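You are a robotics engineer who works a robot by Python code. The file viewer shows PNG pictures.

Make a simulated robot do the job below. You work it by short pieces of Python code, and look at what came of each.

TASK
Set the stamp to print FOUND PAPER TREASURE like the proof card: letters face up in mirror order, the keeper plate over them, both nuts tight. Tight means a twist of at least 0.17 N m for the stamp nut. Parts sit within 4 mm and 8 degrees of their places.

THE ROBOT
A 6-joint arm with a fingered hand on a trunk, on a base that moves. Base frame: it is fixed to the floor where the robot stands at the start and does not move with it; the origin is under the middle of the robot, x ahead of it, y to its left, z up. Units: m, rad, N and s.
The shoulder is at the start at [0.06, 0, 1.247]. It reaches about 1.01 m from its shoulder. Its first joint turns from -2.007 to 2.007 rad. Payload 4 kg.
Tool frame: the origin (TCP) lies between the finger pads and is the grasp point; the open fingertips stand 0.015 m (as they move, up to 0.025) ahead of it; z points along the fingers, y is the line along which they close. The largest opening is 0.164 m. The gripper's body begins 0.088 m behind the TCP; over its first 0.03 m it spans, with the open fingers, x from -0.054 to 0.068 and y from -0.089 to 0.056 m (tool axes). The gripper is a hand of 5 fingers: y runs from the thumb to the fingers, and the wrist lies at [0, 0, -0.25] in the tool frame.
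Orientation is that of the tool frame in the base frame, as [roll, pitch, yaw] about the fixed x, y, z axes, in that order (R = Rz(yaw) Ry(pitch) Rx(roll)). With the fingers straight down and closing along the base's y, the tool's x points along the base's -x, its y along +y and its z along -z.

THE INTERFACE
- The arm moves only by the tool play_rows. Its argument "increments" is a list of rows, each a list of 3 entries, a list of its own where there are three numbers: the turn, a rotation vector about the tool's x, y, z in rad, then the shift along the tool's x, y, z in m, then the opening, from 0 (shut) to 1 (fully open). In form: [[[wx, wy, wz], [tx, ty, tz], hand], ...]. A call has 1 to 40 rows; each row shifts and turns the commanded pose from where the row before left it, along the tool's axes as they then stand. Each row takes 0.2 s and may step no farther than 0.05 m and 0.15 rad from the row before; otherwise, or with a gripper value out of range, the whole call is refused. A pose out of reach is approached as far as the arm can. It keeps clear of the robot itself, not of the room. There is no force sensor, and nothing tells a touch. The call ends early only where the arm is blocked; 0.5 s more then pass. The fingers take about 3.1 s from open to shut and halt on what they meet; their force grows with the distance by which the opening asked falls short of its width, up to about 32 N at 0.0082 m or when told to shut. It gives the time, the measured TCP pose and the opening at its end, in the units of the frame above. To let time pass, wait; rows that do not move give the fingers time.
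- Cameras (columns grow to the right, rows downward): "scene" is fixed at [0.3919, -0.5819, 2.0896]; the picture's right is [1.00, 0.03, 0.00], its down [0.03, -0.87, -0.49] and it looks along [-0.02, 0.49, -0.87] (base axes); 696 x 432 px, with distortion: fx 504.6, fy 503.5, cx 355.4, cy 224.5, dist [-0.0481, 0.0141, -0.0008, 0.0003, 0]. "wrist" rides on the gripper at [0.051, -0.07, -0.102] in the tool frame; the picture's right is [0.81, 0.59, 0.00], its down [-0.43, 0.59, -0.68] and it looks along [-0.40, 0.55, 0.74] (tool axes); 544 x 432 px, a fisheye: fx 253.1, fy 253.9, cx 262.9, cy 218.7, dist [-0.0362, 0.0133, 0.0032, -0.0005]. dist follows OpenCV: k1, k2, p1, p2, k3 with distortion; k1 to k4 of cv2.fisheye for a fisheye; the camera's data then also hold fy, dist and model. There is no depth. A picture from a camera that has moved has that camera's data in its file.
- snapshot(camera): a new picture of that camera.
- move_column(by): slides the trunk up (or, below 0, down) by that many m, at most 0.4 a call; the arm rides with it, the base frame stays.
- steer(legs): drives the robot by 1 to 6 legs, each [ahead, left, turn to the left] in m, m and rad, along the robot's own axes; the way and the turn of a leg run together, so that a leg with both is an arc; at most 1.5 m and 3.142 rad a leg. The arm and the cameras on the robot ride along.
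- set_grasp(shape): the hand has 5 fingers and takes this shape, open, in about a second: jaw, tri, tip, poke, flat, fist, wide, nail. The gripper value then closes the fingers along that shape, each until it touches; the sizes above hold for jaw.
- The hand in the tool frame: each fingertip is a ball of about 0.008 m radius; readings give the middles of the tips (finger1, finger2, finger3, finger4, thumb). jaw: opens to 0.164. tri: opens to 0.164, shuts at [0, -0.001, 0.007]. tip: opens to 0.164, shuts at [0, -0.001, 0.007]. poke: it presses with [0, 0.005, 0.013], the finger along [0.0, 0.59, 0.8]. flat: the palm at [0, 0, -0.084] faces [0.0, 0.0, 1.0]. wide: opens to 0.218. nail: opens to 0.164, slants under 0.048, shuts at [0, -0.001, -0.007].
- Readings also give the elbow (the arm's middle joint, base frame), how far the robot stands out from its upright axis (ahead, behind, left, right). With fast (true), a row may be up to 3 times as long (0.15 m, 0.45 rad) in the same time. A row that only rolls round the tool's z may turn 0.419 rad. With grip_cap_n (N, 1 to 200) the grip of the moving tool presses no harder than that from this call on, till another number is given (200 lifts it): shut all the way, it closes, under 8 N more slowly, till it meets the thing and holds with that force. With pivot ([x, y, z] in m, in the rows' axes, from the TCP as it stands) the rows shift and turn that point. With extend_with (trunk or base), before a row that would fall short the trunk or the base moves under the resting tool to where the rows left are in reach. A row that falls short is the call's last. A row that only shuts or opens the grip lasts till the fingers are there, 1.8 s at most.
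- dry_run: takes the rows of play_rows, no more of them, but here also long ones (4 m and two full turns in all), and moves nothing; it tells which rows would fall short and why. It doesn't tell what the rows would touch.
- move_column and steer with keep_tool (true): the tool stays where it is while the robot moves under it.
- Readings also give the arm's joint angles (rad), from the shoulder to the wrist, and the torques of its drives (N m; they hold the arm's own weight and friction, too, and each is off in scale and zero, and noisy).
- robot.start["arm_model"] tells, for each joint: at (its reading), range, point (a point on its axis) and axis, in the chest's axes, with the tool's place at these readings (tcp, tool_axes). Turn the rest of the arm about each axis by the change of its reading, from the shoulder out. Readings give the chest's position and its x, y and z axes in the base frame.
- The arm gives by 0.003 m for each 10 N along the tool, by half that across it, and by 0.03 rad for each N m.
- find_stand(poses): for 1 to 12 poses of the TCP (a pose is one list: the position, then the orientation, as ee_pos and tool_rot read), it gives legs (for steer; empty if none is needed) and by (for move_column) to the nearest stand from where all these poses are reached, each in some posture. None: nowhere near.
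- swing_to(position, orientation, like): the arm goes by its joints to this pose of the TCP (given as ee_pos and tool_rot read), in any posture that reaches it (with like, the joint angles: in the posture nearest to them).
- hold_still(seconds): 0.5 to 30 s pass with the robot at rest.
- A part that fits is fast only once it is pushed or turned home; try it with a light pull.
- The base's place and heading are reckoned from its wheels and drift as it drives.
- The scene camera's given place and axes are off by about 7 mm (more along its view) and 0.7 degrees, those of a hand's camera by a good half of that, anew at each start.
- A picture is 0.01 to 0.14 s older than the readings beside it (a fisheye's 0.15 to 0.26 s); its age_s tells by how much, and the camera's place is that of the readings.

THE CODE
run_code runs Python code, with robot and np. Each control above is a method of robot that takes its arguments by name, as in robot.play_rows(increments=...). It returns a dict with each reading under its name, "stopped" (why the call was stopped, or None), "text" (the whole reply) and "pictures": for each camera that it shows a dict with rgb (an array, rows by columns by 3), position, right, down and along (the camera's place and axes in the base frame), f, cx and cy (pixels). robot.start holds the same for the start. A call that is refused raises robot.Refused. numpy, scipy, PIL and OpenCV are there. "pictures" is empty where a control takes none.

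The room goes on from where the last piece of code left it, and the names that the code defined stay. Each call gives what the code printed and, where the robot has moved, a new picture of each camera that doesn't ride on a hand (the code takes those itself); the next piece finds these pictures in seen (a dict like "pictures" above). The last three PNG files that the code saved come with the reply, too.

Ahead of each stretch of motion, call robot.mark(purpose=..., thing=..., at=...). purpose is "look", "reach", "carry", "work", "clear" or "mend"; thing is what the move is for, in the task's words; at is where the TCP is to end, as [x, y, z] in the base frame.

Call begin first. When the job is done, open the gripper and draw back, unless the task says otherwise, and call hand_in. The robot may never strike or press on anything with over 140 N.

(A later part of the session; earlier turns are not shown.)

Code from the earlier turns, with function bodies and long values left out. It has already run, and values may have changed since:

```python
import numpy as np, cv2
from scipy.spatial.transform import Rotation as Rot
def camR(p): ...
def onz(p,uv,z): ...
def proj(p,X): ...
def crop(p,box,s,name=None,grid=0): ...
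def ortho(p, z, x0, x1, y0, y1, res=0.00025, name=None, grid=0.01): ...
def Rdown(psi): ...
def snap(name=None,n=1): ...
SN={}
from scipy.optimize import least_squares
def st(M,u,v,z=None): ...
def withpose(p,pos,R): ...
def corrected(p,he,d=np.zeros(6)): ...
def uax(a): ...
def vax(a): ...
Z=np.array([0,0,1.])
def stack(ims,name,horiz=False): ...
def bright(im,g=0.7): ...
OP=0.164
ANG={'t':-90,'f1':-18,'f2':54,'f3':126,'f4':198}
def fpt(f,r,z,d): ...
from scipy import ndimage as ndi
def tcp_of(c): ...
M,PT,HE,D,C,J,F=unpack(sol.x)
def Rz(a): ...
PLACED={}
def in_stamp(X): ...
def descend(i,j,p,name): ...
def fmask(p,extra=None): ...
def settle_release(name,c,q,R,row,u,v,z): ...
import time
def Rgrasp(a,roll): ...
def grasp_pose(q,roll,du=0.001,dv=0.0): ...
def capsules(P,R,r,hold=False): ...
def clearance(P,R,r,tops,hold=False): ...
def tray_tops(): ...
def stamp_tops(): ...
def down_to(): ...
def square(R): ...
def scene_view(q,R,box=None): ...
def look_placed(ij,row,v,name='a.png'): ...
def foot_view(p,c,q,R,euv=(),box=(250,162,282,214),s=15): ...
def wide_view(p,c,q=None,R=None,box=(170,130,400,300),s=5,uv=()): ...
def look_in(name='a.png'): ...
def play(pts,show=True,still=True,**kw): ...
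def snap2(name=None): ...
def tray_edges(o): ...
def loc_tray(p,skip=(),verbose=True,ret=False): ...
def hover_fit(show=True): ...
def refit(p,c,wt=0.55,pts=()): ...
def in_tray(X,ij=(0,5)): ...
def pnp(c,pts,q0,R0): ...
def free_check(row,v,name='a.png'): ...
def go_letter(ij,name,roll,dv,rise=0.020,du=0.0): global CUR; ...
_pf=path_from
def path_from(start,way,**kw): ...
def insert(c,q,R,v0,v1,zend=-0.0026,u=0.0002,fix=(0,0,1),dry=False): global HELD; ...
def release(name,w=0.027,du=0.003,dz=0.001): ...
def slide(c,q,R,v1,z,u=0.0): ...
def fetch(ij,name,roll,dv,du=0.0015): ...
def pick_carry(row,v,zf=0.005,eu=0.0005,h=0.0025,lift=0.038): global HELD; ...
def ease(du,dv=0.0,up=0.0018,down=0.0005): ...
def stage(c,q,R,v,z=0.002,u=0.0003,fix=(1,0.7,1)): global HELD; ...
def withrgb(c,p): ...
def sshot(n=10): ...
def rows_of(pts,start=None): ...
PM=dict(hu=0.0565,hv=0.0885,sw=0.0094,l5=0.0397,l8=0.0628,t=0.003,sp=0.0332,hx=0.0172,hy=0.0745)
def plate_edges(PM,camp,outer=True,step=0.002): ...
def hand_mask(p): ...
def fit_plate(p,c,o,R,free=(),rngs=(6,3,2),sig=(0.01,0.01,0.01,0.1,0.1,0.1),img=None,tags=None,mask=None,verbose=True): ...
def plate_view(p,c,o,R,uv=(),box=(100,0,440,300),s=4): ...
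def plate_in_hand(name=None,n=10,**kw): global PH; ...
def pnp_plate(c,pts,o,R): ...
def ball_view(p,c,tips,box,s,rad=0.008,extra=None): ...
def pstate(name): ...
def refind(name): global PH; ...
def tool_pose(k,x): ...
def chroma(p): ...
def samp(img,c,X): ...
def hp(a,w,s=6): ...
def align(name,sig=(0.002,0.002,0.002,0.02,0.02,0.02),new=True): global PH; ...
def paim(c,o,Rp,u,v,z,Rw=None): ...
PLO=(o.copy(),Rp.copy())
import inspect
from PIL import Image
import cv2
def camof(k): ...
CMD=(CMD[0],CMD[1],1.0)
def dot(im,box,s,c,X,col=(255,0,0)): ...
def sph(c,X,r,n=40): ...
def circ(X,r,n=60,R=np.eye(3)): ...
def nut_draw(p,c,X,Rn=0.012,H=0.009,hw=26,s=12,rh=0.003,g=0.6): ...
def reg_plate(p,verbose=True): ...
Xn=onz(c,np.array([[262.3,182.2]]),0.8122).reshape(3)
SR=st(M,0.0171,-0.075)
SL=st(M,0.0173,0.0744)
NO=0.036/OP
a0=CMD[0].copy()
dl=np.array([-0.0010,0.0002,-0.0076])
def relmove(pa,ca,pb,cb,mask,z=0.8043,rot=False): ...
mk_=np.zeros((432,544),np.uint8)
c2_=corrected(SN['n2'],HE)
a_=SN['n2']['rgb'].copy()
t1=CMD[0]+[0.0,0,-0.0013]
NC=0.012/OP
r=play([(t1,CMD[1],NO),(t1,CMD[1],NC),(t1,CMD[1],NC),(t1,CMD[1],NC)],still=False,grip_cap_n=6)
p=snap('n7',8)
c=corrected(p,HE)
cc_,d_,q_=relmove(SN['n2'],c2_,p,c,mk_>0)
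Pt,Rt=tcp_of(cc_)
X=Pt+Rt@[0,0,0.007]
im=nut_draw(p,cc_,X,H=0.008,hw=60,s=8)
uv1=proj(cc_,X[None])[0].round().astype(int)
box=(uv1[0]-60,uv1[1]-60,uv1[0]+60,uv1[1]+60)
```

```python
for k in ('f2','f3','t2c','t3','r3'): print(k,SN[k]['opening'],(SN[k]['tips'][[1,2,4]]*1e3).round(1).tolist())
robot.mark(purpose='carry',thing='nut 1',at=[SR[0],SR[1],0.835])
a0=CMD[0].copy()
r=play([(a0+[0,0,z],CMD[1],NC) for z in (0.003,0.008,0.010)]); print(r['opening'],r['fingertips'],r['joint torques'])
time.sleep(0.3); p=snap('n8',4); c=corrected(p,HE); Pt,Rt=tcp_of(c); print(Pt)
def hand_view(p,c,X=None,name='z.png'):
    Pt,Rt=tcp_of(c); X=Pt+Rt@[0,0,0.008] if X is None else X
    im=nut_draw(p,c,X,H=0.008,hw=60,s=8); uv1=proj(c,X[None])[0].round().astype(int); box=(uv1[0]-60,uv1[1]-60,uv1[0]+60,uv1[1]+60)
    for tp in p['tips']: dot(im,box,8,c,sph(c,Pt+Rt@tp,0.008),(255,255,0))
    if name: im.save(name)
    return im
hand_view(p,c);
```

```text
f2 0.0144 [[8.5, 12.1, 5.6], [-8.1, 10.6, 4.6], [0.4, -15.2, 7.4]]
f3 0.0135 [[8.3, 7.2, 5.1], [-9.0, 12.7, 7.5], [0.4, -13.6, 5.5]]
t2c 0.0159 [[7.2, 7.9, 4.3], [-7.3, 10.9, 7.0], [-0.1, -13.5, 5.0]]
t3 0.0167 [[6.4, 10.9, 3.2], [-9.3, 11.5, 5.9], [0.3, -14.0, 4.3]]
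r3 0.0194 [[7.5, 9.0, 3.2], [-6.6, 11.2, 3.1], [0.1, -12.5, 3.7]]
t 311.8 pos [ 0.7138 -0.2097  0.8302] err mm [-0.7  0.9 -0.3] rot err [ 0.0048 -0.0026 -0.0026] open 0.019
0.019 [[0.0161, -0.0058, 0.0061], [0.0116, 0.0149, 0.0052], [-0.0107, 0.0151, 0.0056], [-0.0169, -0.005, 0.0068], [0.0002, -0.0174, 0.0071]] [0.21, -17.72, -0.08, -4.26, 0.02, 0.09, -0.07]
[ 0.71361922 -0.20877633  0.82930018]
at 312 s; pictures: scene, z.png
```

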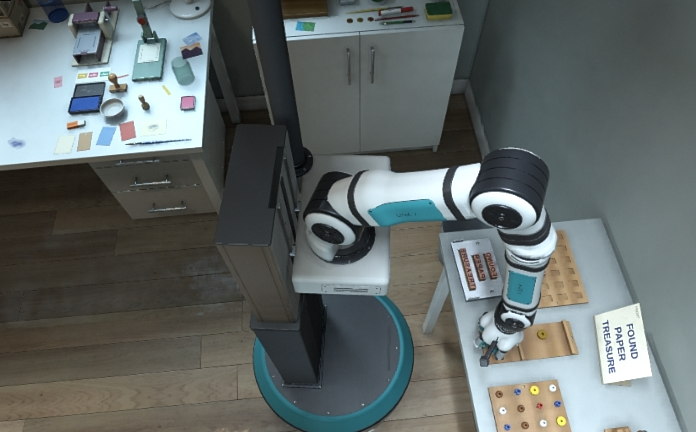

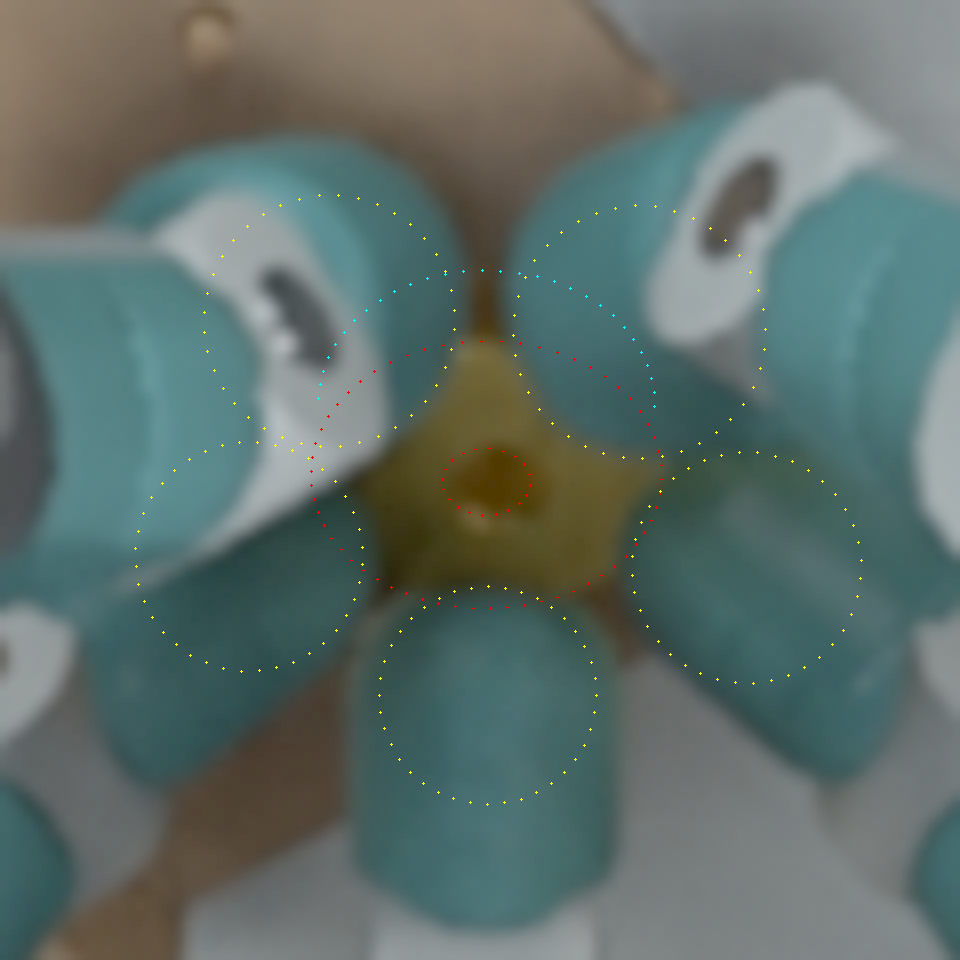

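```python
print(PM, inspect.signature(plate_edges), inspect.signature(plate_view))
E=plate_edges(*[PLO[0],PLO[1],C['p14']['position']][:len(inspect.signature(plate_edges).parameters)]) if False else None
def stud_draw(p,c,X,ztop=0.8188,zb=0.8134,rs=0.0027,hw=14,s=16,g=0.8):
    Xt=np.r_[X[:2],ztop]; uv=proj(c,(Xt-0.002*Z)[None])[0].round().astype(int); box=(uv[0]-hw,uv[1]-hw,uv[0]+hw,uv[1]+hw)
    im=bright(crop(p,box,s,None,0),g); dot(im,box,s,c,circ(Xt,rs,20),(255,0,0)); dot(im,box,s,c,circ(np.r_[X[:2],zb],rs,20),(0,255,255)); return im
out=fit_plate(SN['n0'],corrected(SN['n0'],HE),PLO[0],PLO[1]); print(out)
```

```text
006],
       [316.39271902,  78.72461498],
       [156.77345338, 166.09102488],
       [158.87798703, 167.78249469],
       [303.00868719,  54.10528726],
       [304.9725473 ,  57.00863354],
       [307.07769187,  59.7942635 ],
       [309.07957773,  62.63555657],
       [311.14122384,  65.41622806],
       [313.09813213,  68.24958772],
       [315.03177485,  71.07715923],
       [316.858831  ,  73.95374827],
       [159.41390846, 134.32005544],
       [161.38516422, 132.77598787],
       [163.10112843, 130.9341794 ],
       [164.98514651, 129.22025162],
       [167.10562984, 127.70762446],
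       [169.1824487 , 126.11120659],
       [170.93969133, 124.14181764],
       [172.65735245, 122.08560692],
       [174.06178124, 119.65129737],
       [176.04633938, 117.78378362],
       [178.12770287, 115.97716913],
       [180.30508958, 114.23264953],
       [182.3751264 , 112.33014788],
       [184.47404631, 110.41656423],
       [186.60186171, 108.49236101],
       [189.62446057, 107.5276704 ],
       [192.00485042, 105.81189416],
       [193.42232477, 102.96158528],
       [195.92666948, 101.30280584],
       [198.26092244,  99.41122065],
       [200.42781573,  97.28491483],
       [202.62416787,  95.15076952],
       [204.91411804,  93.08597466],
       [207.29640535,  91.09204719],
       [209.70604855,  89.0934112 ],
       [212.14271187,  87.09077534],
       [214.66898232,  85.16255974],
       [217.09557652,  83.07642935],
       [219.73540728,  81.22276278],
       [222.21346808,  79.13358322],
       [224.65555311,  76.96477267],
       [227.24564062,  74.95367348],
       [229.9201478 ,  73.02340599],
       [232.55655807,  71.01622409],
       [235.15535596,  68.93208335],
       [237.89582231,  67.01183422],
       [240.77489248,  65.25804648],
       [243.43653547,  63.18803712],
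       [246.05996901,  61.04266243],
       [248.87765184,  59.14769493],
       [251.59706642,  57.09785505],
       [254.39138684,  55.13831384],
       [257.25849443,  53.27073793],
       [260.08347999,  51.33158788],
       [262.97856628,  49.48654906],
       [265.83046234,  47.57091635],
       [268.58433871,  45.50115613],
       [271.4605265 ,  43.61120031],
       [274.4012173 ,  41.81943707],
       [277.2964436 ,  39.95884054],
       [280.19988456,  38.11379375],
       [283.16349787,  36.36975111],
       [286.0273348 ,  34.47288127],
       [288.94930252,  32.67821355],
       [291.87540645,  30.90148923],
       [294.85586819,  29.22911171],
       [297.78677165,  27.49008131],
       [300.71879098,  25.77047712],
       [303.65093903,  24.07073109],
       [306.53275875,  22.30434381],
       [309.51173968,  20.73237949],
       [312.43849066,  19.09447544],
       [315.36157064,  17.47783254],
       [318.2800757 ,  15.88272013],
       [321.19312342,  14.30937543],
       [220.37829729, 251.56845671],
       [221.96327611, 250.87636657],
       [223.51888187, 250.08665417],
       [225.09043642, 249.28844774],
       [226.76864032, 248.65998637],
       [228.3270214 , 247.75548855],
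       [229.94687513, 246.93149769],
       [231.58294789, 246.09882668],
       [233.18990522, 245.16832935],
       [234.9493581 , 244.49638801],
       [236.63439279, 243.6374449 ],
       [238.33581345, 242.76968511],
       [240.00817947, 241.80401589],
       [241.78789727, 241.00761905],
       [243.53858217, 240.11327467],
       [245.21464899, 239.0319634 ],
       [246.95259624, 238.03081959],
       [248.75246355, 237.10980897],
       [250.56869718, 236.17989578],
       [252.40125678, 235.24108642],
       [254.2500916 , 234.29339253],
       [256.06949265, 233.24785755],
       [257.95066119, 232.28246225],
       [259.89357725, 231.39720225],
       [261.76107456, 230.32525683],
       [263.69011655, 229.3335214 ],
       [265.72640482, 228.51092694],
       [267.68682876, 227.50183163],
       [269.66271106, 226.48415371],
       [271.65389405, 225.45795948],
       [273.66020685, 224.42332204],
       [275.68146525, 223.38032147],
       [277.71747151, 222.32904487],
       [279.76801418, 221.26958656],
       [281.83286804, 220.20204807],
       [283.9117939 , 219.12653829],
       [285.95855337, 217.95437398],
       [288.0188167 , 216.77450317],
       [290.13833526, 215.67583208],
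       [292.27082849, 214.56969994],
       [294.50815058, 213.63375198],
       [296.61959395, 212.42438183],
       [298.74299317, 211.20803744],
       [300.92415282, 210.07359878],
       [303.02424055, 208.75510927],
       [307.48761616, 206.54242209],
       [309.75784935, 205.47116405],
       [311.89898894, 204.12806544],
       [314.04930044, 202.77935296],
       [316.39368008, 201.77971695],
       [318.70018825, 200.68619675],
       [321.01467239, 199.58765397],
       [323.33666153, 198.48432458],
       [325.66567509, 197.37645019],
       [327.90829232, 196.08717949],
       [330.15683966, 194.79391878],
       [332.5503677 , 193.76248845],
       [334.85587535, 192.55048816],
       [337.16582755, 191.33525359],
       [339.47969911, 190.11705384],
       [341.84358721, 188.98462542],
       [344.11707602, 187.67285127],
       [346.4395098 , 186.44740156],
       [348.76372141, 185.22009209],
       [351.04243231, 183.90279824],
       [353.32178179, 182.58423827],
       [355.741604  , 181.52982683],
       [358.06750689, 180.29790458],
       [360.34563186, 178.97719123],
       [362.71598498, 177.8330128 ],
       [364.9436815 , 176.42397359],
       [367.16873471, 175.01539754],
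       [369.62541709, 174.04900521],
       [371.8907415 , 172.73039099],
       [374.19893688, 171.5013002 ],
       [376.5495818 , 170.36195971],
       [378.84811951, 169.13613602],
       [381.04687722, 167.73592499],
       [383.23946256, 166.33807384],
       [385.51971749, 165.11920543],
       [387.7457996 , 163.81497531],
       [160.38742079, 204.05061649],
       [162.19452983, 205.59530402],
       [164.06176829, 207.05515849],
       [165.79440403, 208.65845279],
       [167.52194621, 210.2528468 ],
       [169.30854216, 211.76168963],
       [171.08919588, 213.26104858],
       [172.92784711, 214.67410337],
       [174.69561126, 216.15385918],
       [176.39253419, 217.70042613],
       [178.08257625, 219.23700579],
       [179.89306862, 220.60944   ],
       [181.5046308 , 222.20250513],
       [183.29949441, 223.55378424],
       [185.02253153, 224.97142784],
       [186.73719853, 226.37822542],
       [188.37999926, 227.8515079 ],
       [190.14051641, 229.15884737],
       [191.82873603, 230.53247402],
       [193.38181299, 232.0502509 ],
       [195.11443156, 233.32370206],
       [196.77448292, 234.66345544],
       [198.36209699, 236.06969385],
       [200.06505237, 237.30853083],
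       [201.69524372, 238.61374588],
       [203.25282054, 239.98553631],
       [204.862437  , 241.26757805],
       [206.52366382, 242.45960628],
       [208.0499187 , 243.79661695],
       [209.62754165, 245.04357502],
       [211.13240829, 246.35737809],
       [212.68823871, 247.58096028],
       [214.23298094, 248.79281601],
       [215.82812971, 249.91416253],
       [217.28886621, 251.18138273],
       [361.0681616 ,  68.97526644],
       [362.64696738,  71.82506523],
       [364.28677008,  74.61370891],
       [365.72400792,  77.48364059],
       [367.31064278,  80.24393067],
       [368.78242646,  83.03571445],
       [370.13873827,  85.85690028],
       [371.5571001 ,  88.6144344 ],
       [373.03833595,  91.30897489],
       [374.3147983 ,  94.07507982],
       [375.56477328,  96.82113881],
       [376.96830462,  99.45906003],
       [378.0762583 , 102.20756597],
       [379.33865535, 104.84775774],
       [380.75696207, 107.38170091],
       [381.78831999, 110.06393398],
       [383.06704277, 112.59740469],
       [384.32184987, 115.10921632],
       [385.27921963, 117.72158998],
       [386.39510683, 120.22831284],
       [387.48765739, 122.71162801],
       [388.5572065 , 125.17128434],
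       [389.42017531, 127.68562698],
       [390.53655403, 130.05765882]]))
at 312 s; pictures: none, as the robot has not moved
```

```python
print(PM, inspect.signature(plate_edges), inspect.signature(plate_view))
print([getattr(o_,'shape',o_) if np.size(o_)>12 else o_ for o_ in out])
out14=fit_plate(SN['p14'],C['p14'],PLO[0],PLO[1]); print([getattr(o_,'shape',o_) if np.size(o_)>12 else o_ for o_ in out14])
im=crop(SN['n8'],(0,0,544,432),2,None,50); bright(im,0.7).save('n8.png')
```

```text
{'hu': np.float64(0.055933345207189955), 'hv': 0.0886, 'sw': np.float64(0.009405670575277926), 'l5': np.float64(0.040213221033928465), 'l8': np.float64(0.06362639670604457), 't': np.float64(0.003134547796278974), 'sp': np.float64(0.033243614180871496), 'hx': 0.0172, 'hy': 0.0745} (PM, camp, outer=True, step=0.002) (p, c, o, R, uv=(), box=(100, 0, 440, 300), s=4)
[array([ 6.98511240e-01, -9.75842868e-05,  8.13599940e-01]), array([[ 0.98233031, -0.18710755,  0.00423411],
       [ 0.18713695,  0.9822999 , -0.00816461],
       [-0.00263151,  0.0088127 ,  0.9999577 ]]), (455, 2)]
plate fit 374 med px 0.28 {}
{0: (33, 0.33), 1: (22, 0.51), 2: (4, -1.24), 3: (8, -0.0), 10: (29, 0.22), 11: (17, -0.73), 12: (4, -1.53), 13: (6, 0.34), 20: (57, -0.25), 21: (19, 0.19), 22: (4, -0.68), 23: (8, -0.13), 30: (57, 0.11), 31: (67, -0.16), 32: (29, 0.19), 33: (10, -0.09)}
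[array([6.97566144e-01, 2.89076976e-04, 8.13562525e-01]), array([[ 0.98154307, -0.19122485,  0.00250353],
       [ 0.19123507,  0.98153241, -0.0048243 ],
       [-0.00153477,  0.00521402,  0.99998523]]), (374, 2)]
at 312 s; pictures: n8.png
```

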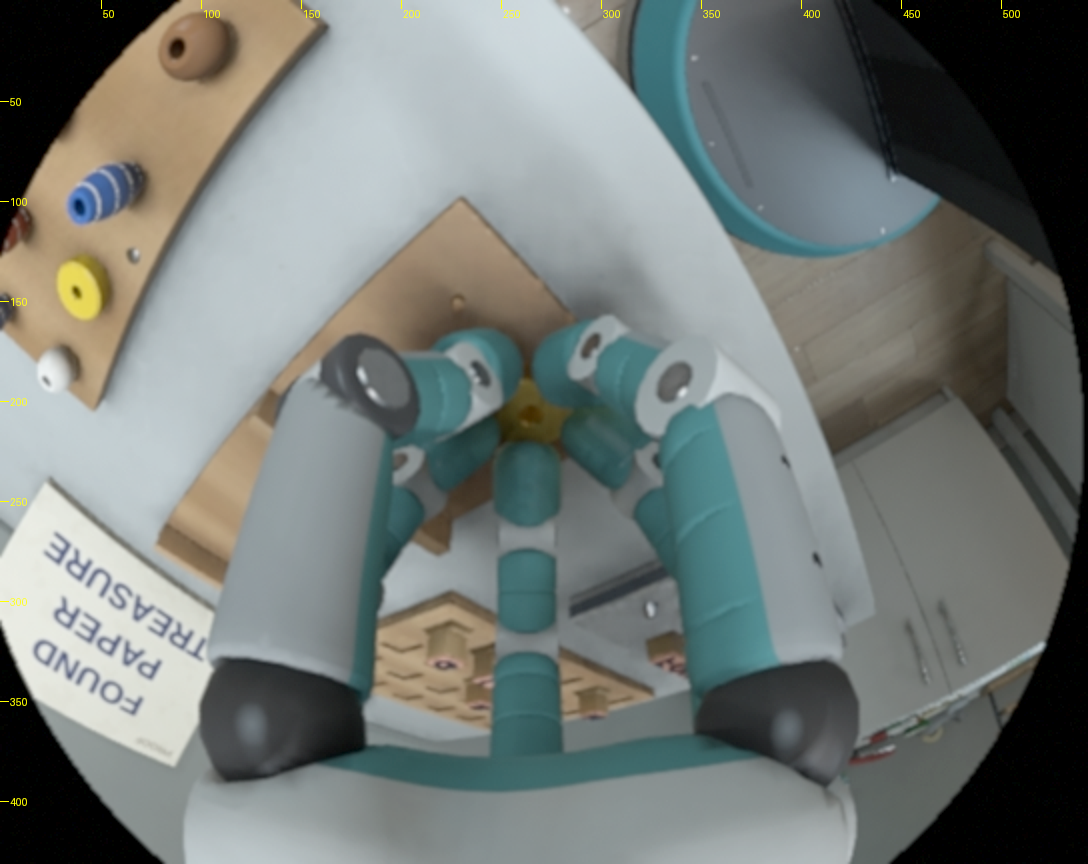

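```python
E=plate_edges(PM,np.array([0.0,-0.1,0.13])); print(type(E),len(E),[np.shape(e) for e in E])
print([np.array(e)[:2] for e in E])
def cam_by_plate(p,c=None,**kw):
    c=corrected(p,HE) if c is None else c
    o,R,_=fit_plate(p,c,PLO[0],PLO[1],sig=(0.004,0.004,0.002,0.002,0.002,0.004),verbose=False,**kw)
    dR=PLO[1]@R.T
    return withpose(c,PLO[0]+dR@(c['position']-o),dR@camR(c))
C['n0']=cam_by_plate(SN['n0']); print(((C['n0']['position']-corrected(SN['n0'],HE)['position'])*1e3).round(1))
ims=[]
for X in (SR,SL):
    ims.append(np.hstack([np.array(stud_draw(SN[k],C[k],X,hw=11,s=14)) for k in ('p14','n0','w3','d0')]))
Image.fromarray(np.vstack(ims)).save('z.png')
```

```text
<class 'list'> 4 [(572, 3), (572, 3), (572, 3), (572,)]
[array([[ 0.02383794, -0.03821322,  0.        ],
       [ 0.02383794, -0.036202  ,  0.        ]]), array([[0., 1., 0.],
       [0., 1., 0.]]), array([[1., 0., 0.],
       [1., 0., 0.]]), array([0, 0])]
[-1.6  0.5 -0.5]
at 312 s; pictures: z.png
```

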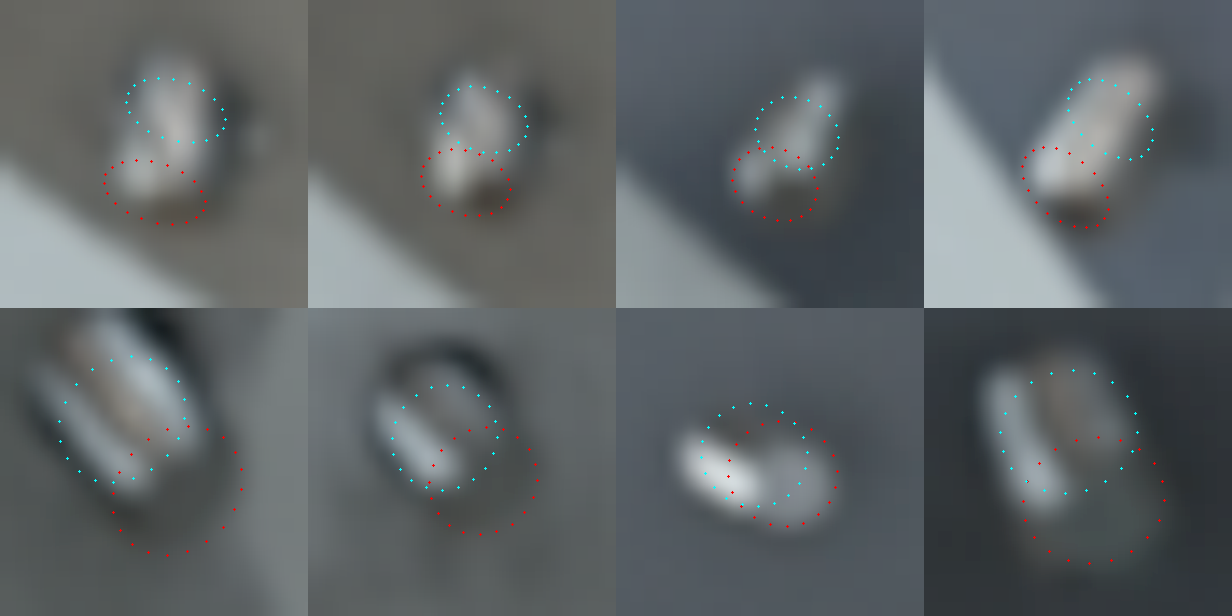

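```python
Rs0=Rdown(2.87); tgt=np.r_[SR[:2]-[0,0.003],0.871]
a0=CMD[0].copy()
pts=_pf(CMD,[(a0+[0.001,0.012,0.028],Rdown(1.80),NC),(tgt,Rs0,NC)],vmax=0.028,wmax=0.135,r=0.012)
print(len(pts)); 
for p_,R_,g_ in pts: print(p_.round(4),round(float(np.arctan2(R_[1,1],R_[0,1])),2),round(g_,2))
print(robot.dry_run(increments=rows_of(pts))['text'])
r=play(pts); print(r['opening'],r['fingertips'],r['joint angles'],r['joint torques'])
time.sleep(0.4); p=snap('n9',8); c=corrected(p,HE); Pt,Rt=tcp_of(c); print(Pt)
bright(crop(p,(0,0,544,432),2,None,50),0.8).save('n9.png'); hand_view(p,c);
```

```text
12
[ 0.7146 -0.2086  0.8353] 1.68 0.07
[ 0.7153 -0.2009  0.853 ] 1.77 0.07
[ 0.7168 -0.1863  0.8597] 1.91 0.07
[ 0.7186 -0.1705  0.8613] 2.04 0.07
[ 0.7203 -0.1547  0.8629] 2.17 0.07
[ 0.722  -0.139   0.8644] 2.31 0.07
[ 0.7238 -0.1232  0.866 ] 2.44 0.07
[ 0.7255 -0.1074  0.8676] 2.58 0.07
[ 0.7272 -0.0917  0.8691] 2.71 0.07
[ 0.7286 -0.0797  0.8703] 2.81 0.07
[ 0.7292 -0.0741  0.8709] 2.86 0.07
[ 0.7293 -0.073   0.871 ] 2.87 0.07
every row is in reach
fingertips at the last pose, as now bent (base frame): [[0.73, -0.088, 0.866], [0.712, -0.078, 0.866], [0.717, -0.056, 0.866], [0.738, -0.057, 0.866], [0.745, -0.075, 0.865]]
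t 314.6 pos [ 0.7274 -0.0712  0.8735] err mm [-1.9  1.8  2.5] rot err [ 0.0033  0.0007 -0.0026] open 0.0118
0.0118 [[0.0143, -0.0041, 0.0073], [0.0077, 0.011, 0.0074], [-0.0077, 0.0121, 0.0061], [-0.0129, -0.0047, 0.0075], [0.0, -0.0145, 0.0068]] [-0.017, 0.661, 0.0, 2.206, 0.023, 0.274, -2.873] [0.78, -16.01, 0.14, -4.47, 0.21, 0.05, -0.22]
[ 0.72740268 -0.06938646  0.87087573]
at 315 s; pictures: scene, n9.png, z.png
```

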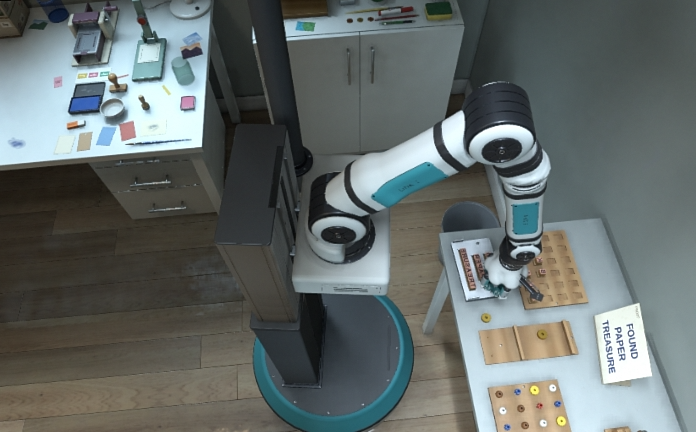

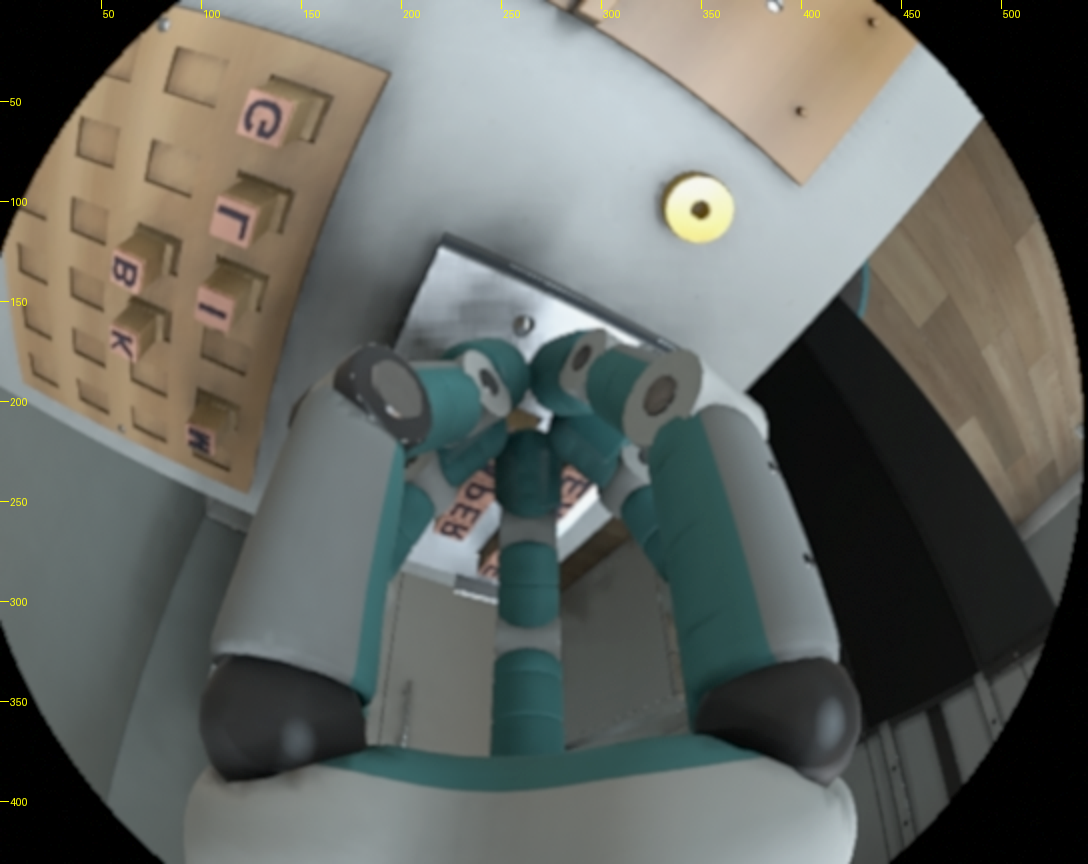

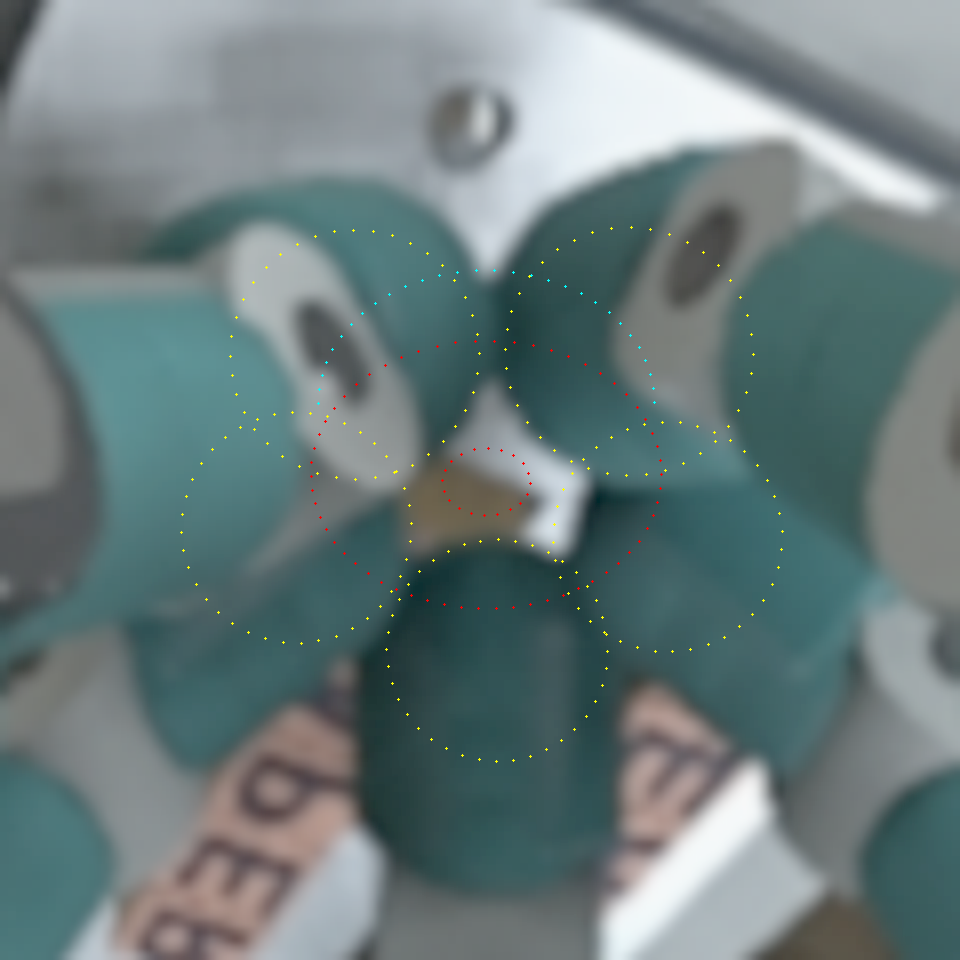

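```python
box=(235,175,295,235)
a_=np.array(bright(crop(SN['n7'],box,10,None,0),0.55)); b_=np.array(bright(crop(SN['n8'],box,10,None,0),0.55))
Image.fromarray(np.hstack([a_,b_])).save('z.png')
def shift(pa,pb,box):
    ga=pa['rgb'].astype(np.float32).mean(-1); gb=pb['rgb'].astype(np.float32).mean(-1)
    vv,uu=np.mgrid[box[1]:box[3],box[0]:box[2]]; A_=ga[vv,uu].ravel(); A_=(A_-A_.mean())/A_.std()
    def f(d):
        B_=ndi.map_coordinates(gb,[vv.ravel()+d[1],uu.ravel()+d[0]],order=3); return (B_-B_.mean())/B_.std()-A_
    return least_squares(f,[0.01,0.01],diff_step=0.1,x_scale=1).x.round(2)
print('hole',shift(SN['n7'],SN['n8'],(256,199,274,214)),'near edge',shift(SN['n7'],SN['n8'],(261,183,267,194)),'thumb',shift(SN['n7'],SN['n8'],(228,176,250,198)))
p=SN['n9']; c=corrected(p,HE)
Xd=onz(c,np.array([[349.6,104.0]]),0.808).reshape(3); print(Xd,in_stamp(Xd))
print('board corner',onz(c,np.array([[399.5,91.5]]),0.804),onz(c,np.array([[275,1.]]),0.804),'table edge',onz(c,np.array([[490,58.],[400,166]]),0.800))
S=sshot(); ortho(S,0.808,0.60,0.95,-0.30,0.0,0.0004,'o.png',0.05)
nut_draw(p,c,Xd,H=0.008,hw=30,s=12,g=1.2).save('y.png')
```

```text
hole [ 1.03 -2.86] near edge [ 0.15 -0.5 ] thumb [-0.09 -0.06]
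[ 0.71005559 -0.13942768  0.808     ] [-0.01449824 -0.13969456 -0.00228991]
board corner [[ 0.68900388 -0.17433833  0.804     ]] [[ 0.79052352 -0.15927747  0.804     ]] table edge [[ 0.65304356 -0.2687296   0.8       ]
 [ 0.63255817 -0.13679657  0.8       ]]
at 315 s; pictures: z.png, o.png, y.png
```

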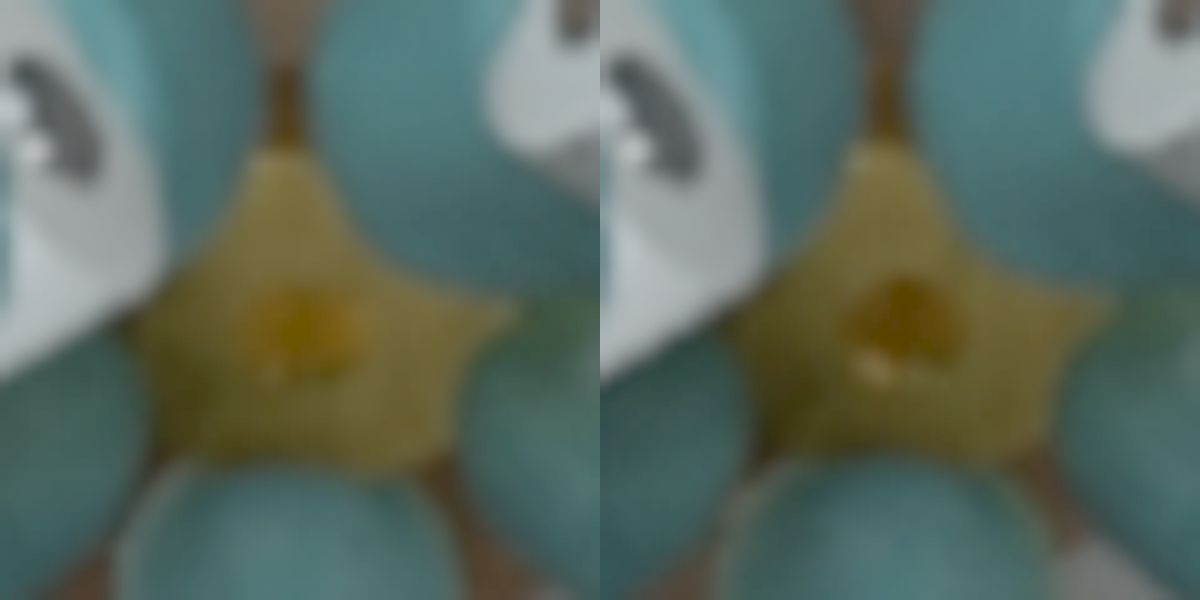

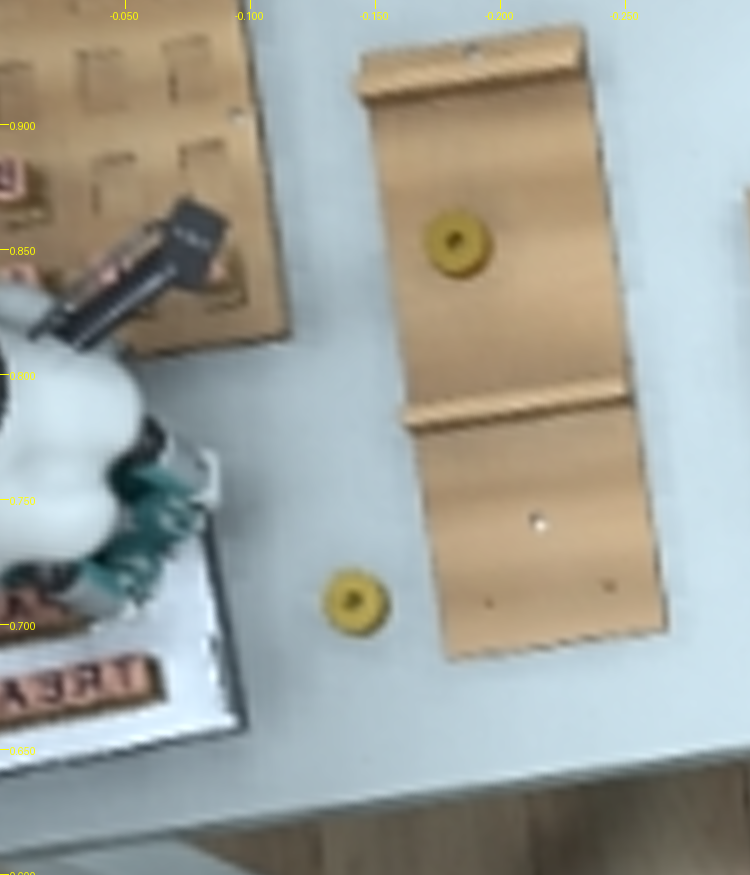

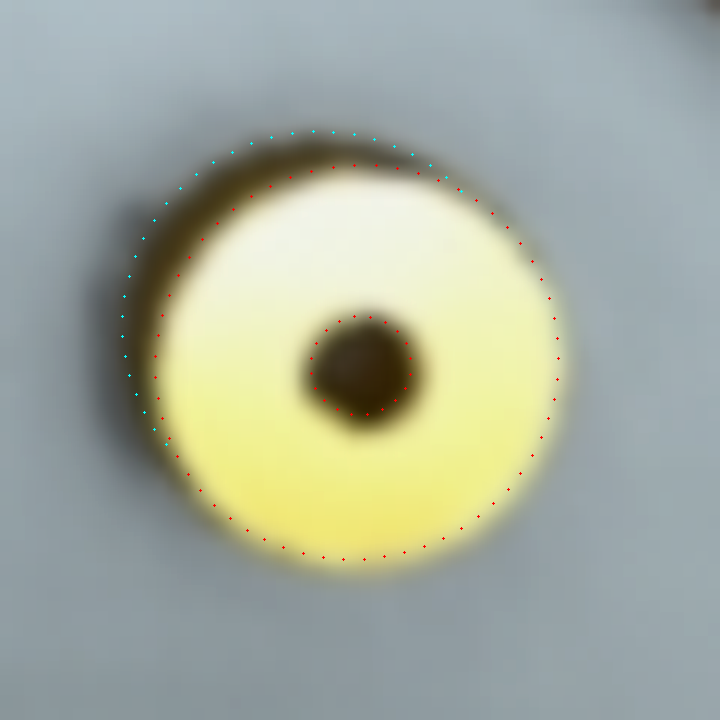

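```python
def on_finger(p,px,f,off):
    c=corrected(p,HE); Pt,Rt=tcp_of(c); o=Rt.T@(c['position']-Pt); w=Rt.T@(onz(c,np.array([px],float),0.8).reshape(3)-c['position'])
    a=np.radians(ANG[f]); er=np.array([np.cos(a),np.sin(a),0]); n=np.array([-np.sin(a),np.cos(a),0]); n*=np.sign(n@o)
    s_=(off-o@n)/(w@n); X=o+s_*w; return round(X@er*1e3,1),round(X[2]*1e3,1)
for off in (0.006,0.008,0.010):
    print(off,'r29 f1',on_finger(SN['n1'],(311.5,156.7),'f1',off),on_finger(SN['n1'],(357.5,176),'f1',off+0.002),'f2',on_finger(SN['n1'],(342.5,234.5),'f2',off),'f4',on_finger(SN['n1'],(180,234.5),'f4',off),'t',on_finger(SN['n1'],(222.5,170.5),'t',off),on_finger(SN['n1'],(167,173),'t',off+0.002))
    print(off,'r18 f1',on_finger(SN['n8'],(295,172),'f1',off),on_finger(SN['n8'],(337.5,189.5),'f1',off+0.002),'t',on_finger(SN['n8'],(239.5,185.5),'t',off),on_finger(SN['n8'],(189,188),'t',off+0.002))
```

```text
0.006 r29 f1 (np.float64(42.8), np.float64(-3.7)) (np.float64(57.7), np.float64(-38.0)) f2 (np.float64(43.9), np.float64(-5.5)) f4 (np.float64(46.5), np.float64(-5.3)) t (np.float64(37.5), np.float64(-8.5)) (np.float64(58.9), np.float64(-38.4))
0.006 r18 f1 (np.float64(32.0), np.float64(-2.6)) (np.float64(49.7), np.float64(-36.3)) t (np.float64(26.3), np.float64(-6.8)) (np.float64(50.2), np.float64(-36.4))
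0.008 r29 f1 (np.float64(44.1), np.float64(-7.7)) (np.float64(58.3), np.float64(-40.7)) f2 (np.float64(42.1), np.float64(-7.8)) f4 (np.float64(44.6), np.float64(-7.7)) t (np.float64(39.0), np.float64(-12.4)) (np.float64(59.5), np.float64(-41.1))
0.008 r18 f1 (np.float64(33.7), np.float64(-6.6)) (np.float64(50.7), np.float64(-39.0)) t (np.float64(28.3), np.float64(-10.7)) (np.float64(51.2), np.float64(-39.2))
0.01 r29 f1 (np.float64(45.3), np.float64(-11.7)) (np.float64(59.0), np.float64(-43.3)) f2 (np.float64(40.3), np.float64(-10.1)) f4 (np.float64(42.8), np.float64(-10.0)) t (np.float64(40.5), np.float64(-16.2)) (np.float64(60.2), np.float64(-43.7))
0.01 r18 f1 (np.float64(35.4), np.float64(-10.7)) (np.float64(51.7), np.float64(-41.7)) t (np.float64(30.3), np.float64(-14.6)) (np.float64(52.2), np.float64(-41.9))
at 315 s; pictures: none, as the robot has not moved
```

```python
def jaw_chain(f,r):
    if f=='t': q=[(r,0.0065),(r+0.0097,-0.0105),(0.76*r+0.0373,-0.0395)]
    else: q=[(r,0.0065),(r+0.015,-0.006),(0.68*r+0.0382,-0.039)]
    q=np.array([fpt(f,a,b,0) for a,b in q]); s_=np.linspace(0,1,15)[:,None]
    return np.r_[q[0]+(q[1]-q[0])*s_,q[1]+(q[2]-q[1])*s_],np.r_[np.full(15,0.008),np.full(15,0.009)]
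BOX={}
for (row,k),v in PLACED.items(): BOX['L%d%d'%(row,k)]=(st(M,(1-row)*M['sp'],v,0.8284-0.0075),M['sa'],np.array([0.008,0.0075,0.0075]))
for sg_ in (1,-1): BOX['tab%d'%sg_]=(st(M,-0.036,sg_*0.087,0.8284-0.0075),M['sa'],np.array([0.016,0.0017,0.0075]))
ba=np.arctan2(0.0150,0.1015); bc=np.array([0.6890,-0.1743,0])
BOX['board']=(bc+0.122*uax(ba)-0.045*vax(ba)+[0,0,0.8021],ba,np.array([0.122,0.045,0.0022]))
BOX['rail1']=(np.array([0.787,-0.206,0.8105]),ba,np.array([0.005,0.047,0.0065])); BOX['rail2']=(np.array([0.921,-0.187,0.8105]),ba,np.array([0.005,0.047,0.0065]))
BOX['stamp']=(st(M,0,0,0.8067),M['sa'],np.array([0.0565,0.0888,0.0067]))
def jaw_clear(P,R,r,skip=()):
    best=(1,None)
    for f in ANG:
        X,rad=jaw_chain(f,r); X=P+X@R.T
        for nm,(q,a,h) in BOX.items():
            if nm in skip: continue
            d=(np.linalg.norm(np.maximum(np.abs((X-q)@Rz(a))-h,0),axis=1)-rad).min()
            if d<best[0]: best=(d,f,nm)
    return (round(float(best[0])*1e3,1),)+best[1:]
for deg in range(100,175,5): print(deg,jaw_clear(np.r_[Xd[:2],0.8150],Rdown(np.radians(deg)),0.024),jaw_clear(np.r_[Xd[:2],0.8150],Rdown(np.radians(deg)),0.024,skip=['board']))
print()
for zc in (0.826,0.8245,0.8235,0.8225,0.8215):
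    print(zc,[min(jaw_clear(np.r_[SR[:2],zc+0.0065],Rdown(np.radians(d_)),r_,skip=['stamp'])[0] for d_ in range(0,72,4)) for r_ in (0.018,0.020,0.023,0.025)])
```

```text
100 (0.5, 't', 'board') (6.4, 'f2', 'tab-1')
105 (0.7, 't', 'board') (8.6, 'f2', 'tab-1')
110 (1.0, 't', 'board') (8.7, 'f3', 'stamp')
115 (1.4, 't', 'board') (7.5, 'f3', 'stamp')
120 (2.0, 't', 'board') (6.5, 'f3', 'stamp')
125 (2.8, 't', 'board') (5.8, 'f3', 'stamp')
130 (3.7, 't', 'board') (4.2, 'f3', 'tab-1')
135 (1.3, 'f3', 'tab-1') (1.3, 'f3', 'tab-1')
140 (-0.6, 'f3', 'tab-1') (-0.6, 'f3', 'tab-1')
145 (-0.8, 'f3', 'tab-1') (-0.8, 'f3', 'tab-1')
150 (-0.2, 'f3', 'tab-1') (-0.2, 'f3', 'tab-1')
155 (0.6, 'f1', 'board') (0.8, 'f3', 'tab-1')
160 (0.3, 'f1', 'board') (2.0, 'f3', 'tab-1')
165 (0.1, 'f1', 'board') (3.6, 'f3', 'tab-1')
170 (-0.0, 'f1', 'board') (5.5, 'f3', 'tab-1')

0.826 [1.9, 1.1, -0.8, -2.1]
0.8245 [0.5, -0.1, -1.9, -3.2]
0.8235 [-0.4, -1.1, -2.7, -4.0]
0.8225 [-1.2, -2.1, -3.5, -4.7]
0.8215 [-2.1, -3.0, -4.3, -5.5]
at 315 s; pictures: none, as the robot has not moved
```

```python
robot.mark(purpose='mend',thing='nut 1 (fallen on the table)',at=[Xd[0],Xd[1],0.8155])
NO=0.032/OP; Rn=Rdown(2.2); tgt=np.r_[Xd[:2]-[-0.001,0.0025],0.827]
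pts=_pf(CMD,[(np.r_[tgt[:2],0.856],Rn,NO),(tgt,Rn,NO)],vmax=0.03,wmax=0.14,r=0.010)
print(len(pts),[jaw_clear(p_+[0,0.0025,0],R_,0.024) for p_,R_,g_ in pts])
r=play(pts); print(r['opening'],r['fingertips'],r['joint angles'],r['joint torques'])
time.sleep(0.4); p=snap('n10',8); c=corrected(p,HE); Pt,Rt=tcp_of(c); print(Pt)
bright(crop(p,(0,0,544,432),2,None,50),0.8).save('n10.png'); hand_view(p,c,Xd);
```

```text
9 [(29.7, 'f2', 'tab-1'), (26.3, 'f2', 'tab-1'), (23.8, 'f2', 'tab-1'), (24.4, 'f3', 'tab-1'), (22.9, 'f3', 'tab-1'), (26.8, 'f3', 'tab-1'), (16.0, 'f3', 'tab-1'), (10.8, 'f3', 'tab-1'), (10.2, 'f3', 'tab-1')]
t 317.0 pos [ 0.7108 -0.1405  0.8281] err mm [-0.3  1.4  1.1] rot err [-0.0023 -0.0029 -0.0066] open 0.032
0.032 [[0.0233, -0.0073, 0.0057], [0.014, 0.0185, 0.0058], [-0.0135, 0.0187, 0.0064], [-0.0231, -0.0085, 0.0061], [-0.0002, -0.0238, 0.0068]] [0.159, 0.778, 0.0, 2.196, -0.003, 0.164, -2.351] [0.43, -17.14, 0.22, -3.3, 0.01, -0.12, -0.12]
[ 0.71092834 -0.13843246  0.8288994 ]
at 317 s; pictures: scene, n10.png, z.png
```

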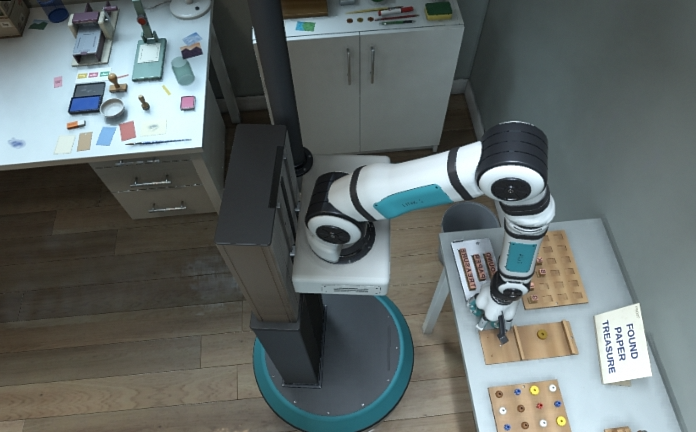

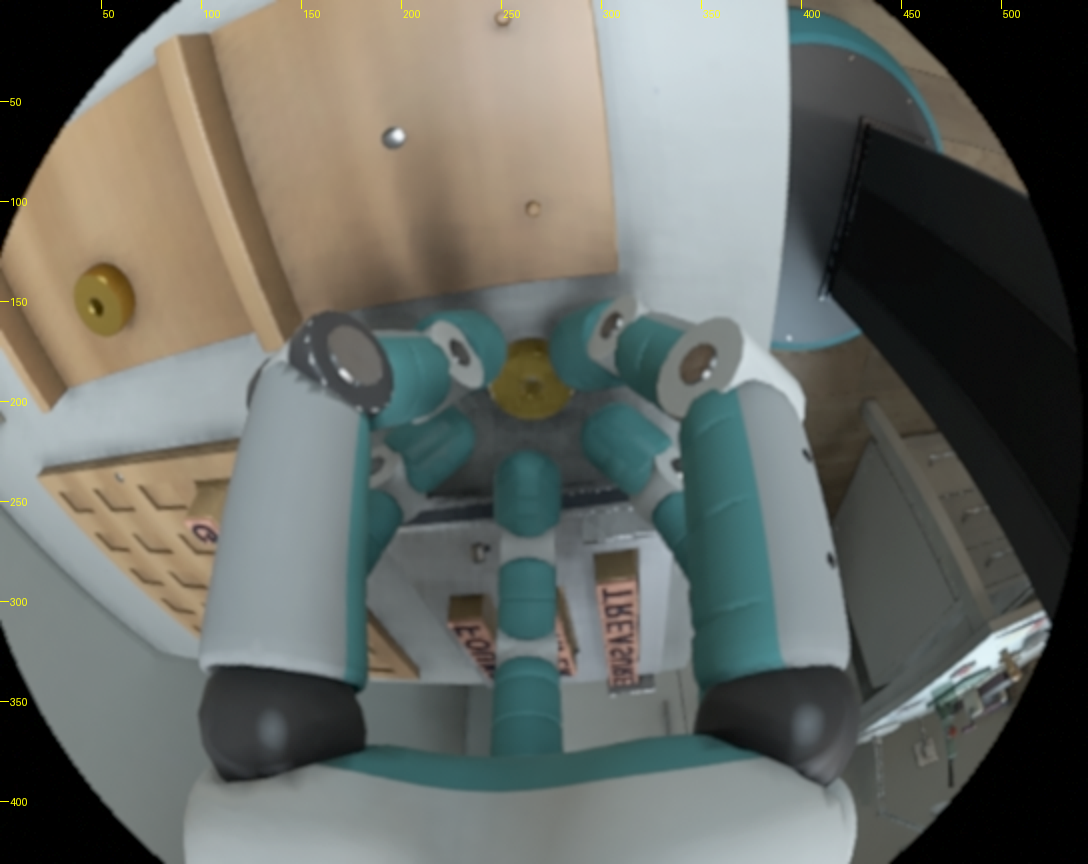

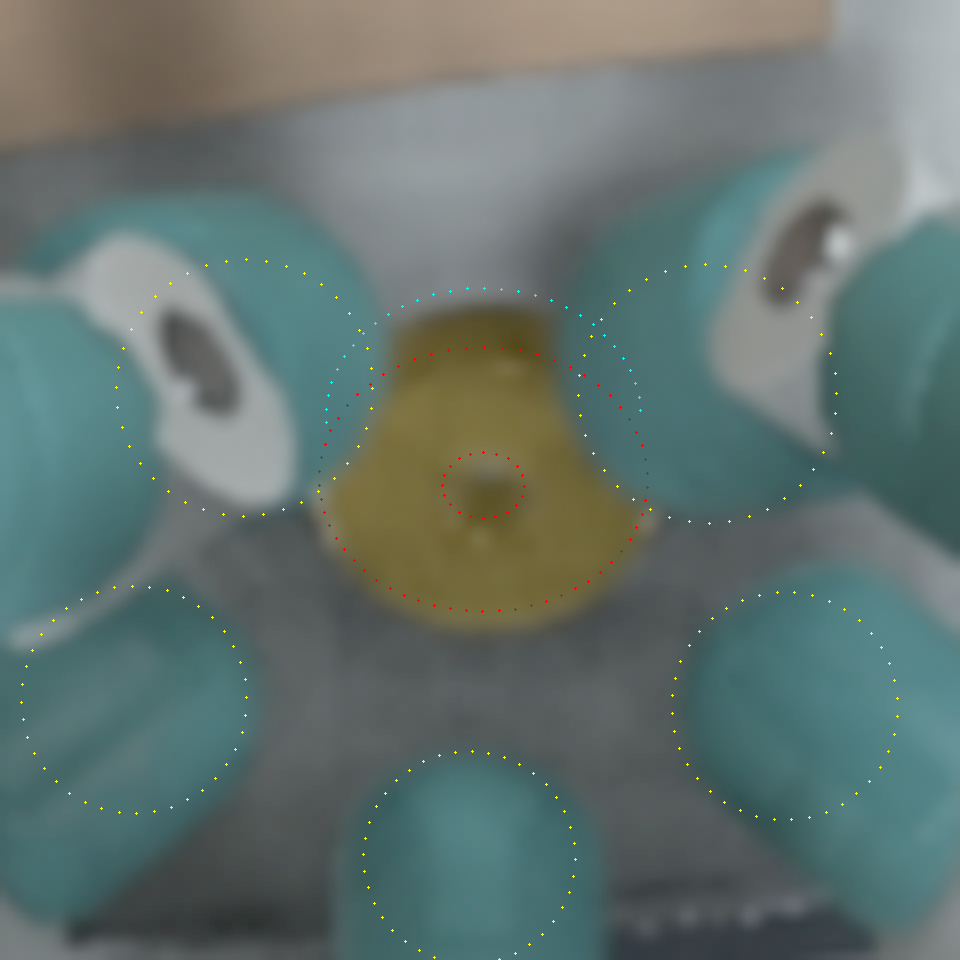

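```python
uv0=proj(c,Xd[None])[0].round().astype(int); px=np.array([[uv0[0]-60+487/8-.5,uv0[1]-60+503/8-.5]])
X=onz(c,px,0.8085).reshape(3); print(X,((X-Pt)*1e3).round(1))
dl=np.r_[(X-Pt)[:2]+[0,0.0004],0.8168-0.8285]; a0=CMD[0].copy()
r=play([(a0+np.r_[dl[:2]*min(1,s_*2.5),dl[2]*s_],CMD[1],NO) for s_ in (0.3,0.7,0.93,1.0)]); print(r['opening'],r['fingertips'],r['joint torques'])
time.sleep(0.4); p=snap('n11',8); c=corrected(p,HE); Pt,Rt=tcp_of(c); print(Pt)
mk2=np.zeros((432,544),np.uint8)
cv2.fillPoly(mk2,[np.array([(20,140),(70,45),(130,10),(370,10),(370,140),(300,138),(200,145),(135,150),(115,190),(100,300),(30,240)],np.int32),np.array([(195,270),(243,255),(243,335),(190,335)],np.int32),np.array([(284,250),(315,250),(340,290),(340,340),(284,340)],np.int32)],1)
c10=corrected(SN['n10'],HE)
cc_,d_,q_=relmove(SN['n10'],c10,p,c,mk2>0,z=0.806); print((d_*1e3).round(2),round(q_,2),'tcp',tcp_of(cc_)[0])
hand_view(p,cc_,X);
```

```text
[ 0.70979896 -0.13823338  0.8085    ] [ -1.1   0.2 -20.4]
t 318.0 pos [ 0.7091 -0.1395  0.8153] err mm [-0.8  1.8  0. ] rot err [-0.0023 -0.0029 -0.0066] open 0.032
0.032 [[0.0233, -0.0073, 0.0057], [0.014, 0.0185, 0.0058], [-0.0134, 0.0183, 0.006], [-0.0231, -0.0085, 0.0061], [-0.0002, -0.0238, 0.0068]] [1.42, -17.78, 0.23, -3.27, 0.23, 0.03, -0.19]
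[ 0.71009144 -0.13879924  0.81532647]
[-0.63  1.25  1.56] 0.61 tcp [ 0.70945942 -0.1375444   0.81688651]
at 318 s; pictures: scene, z.png
```

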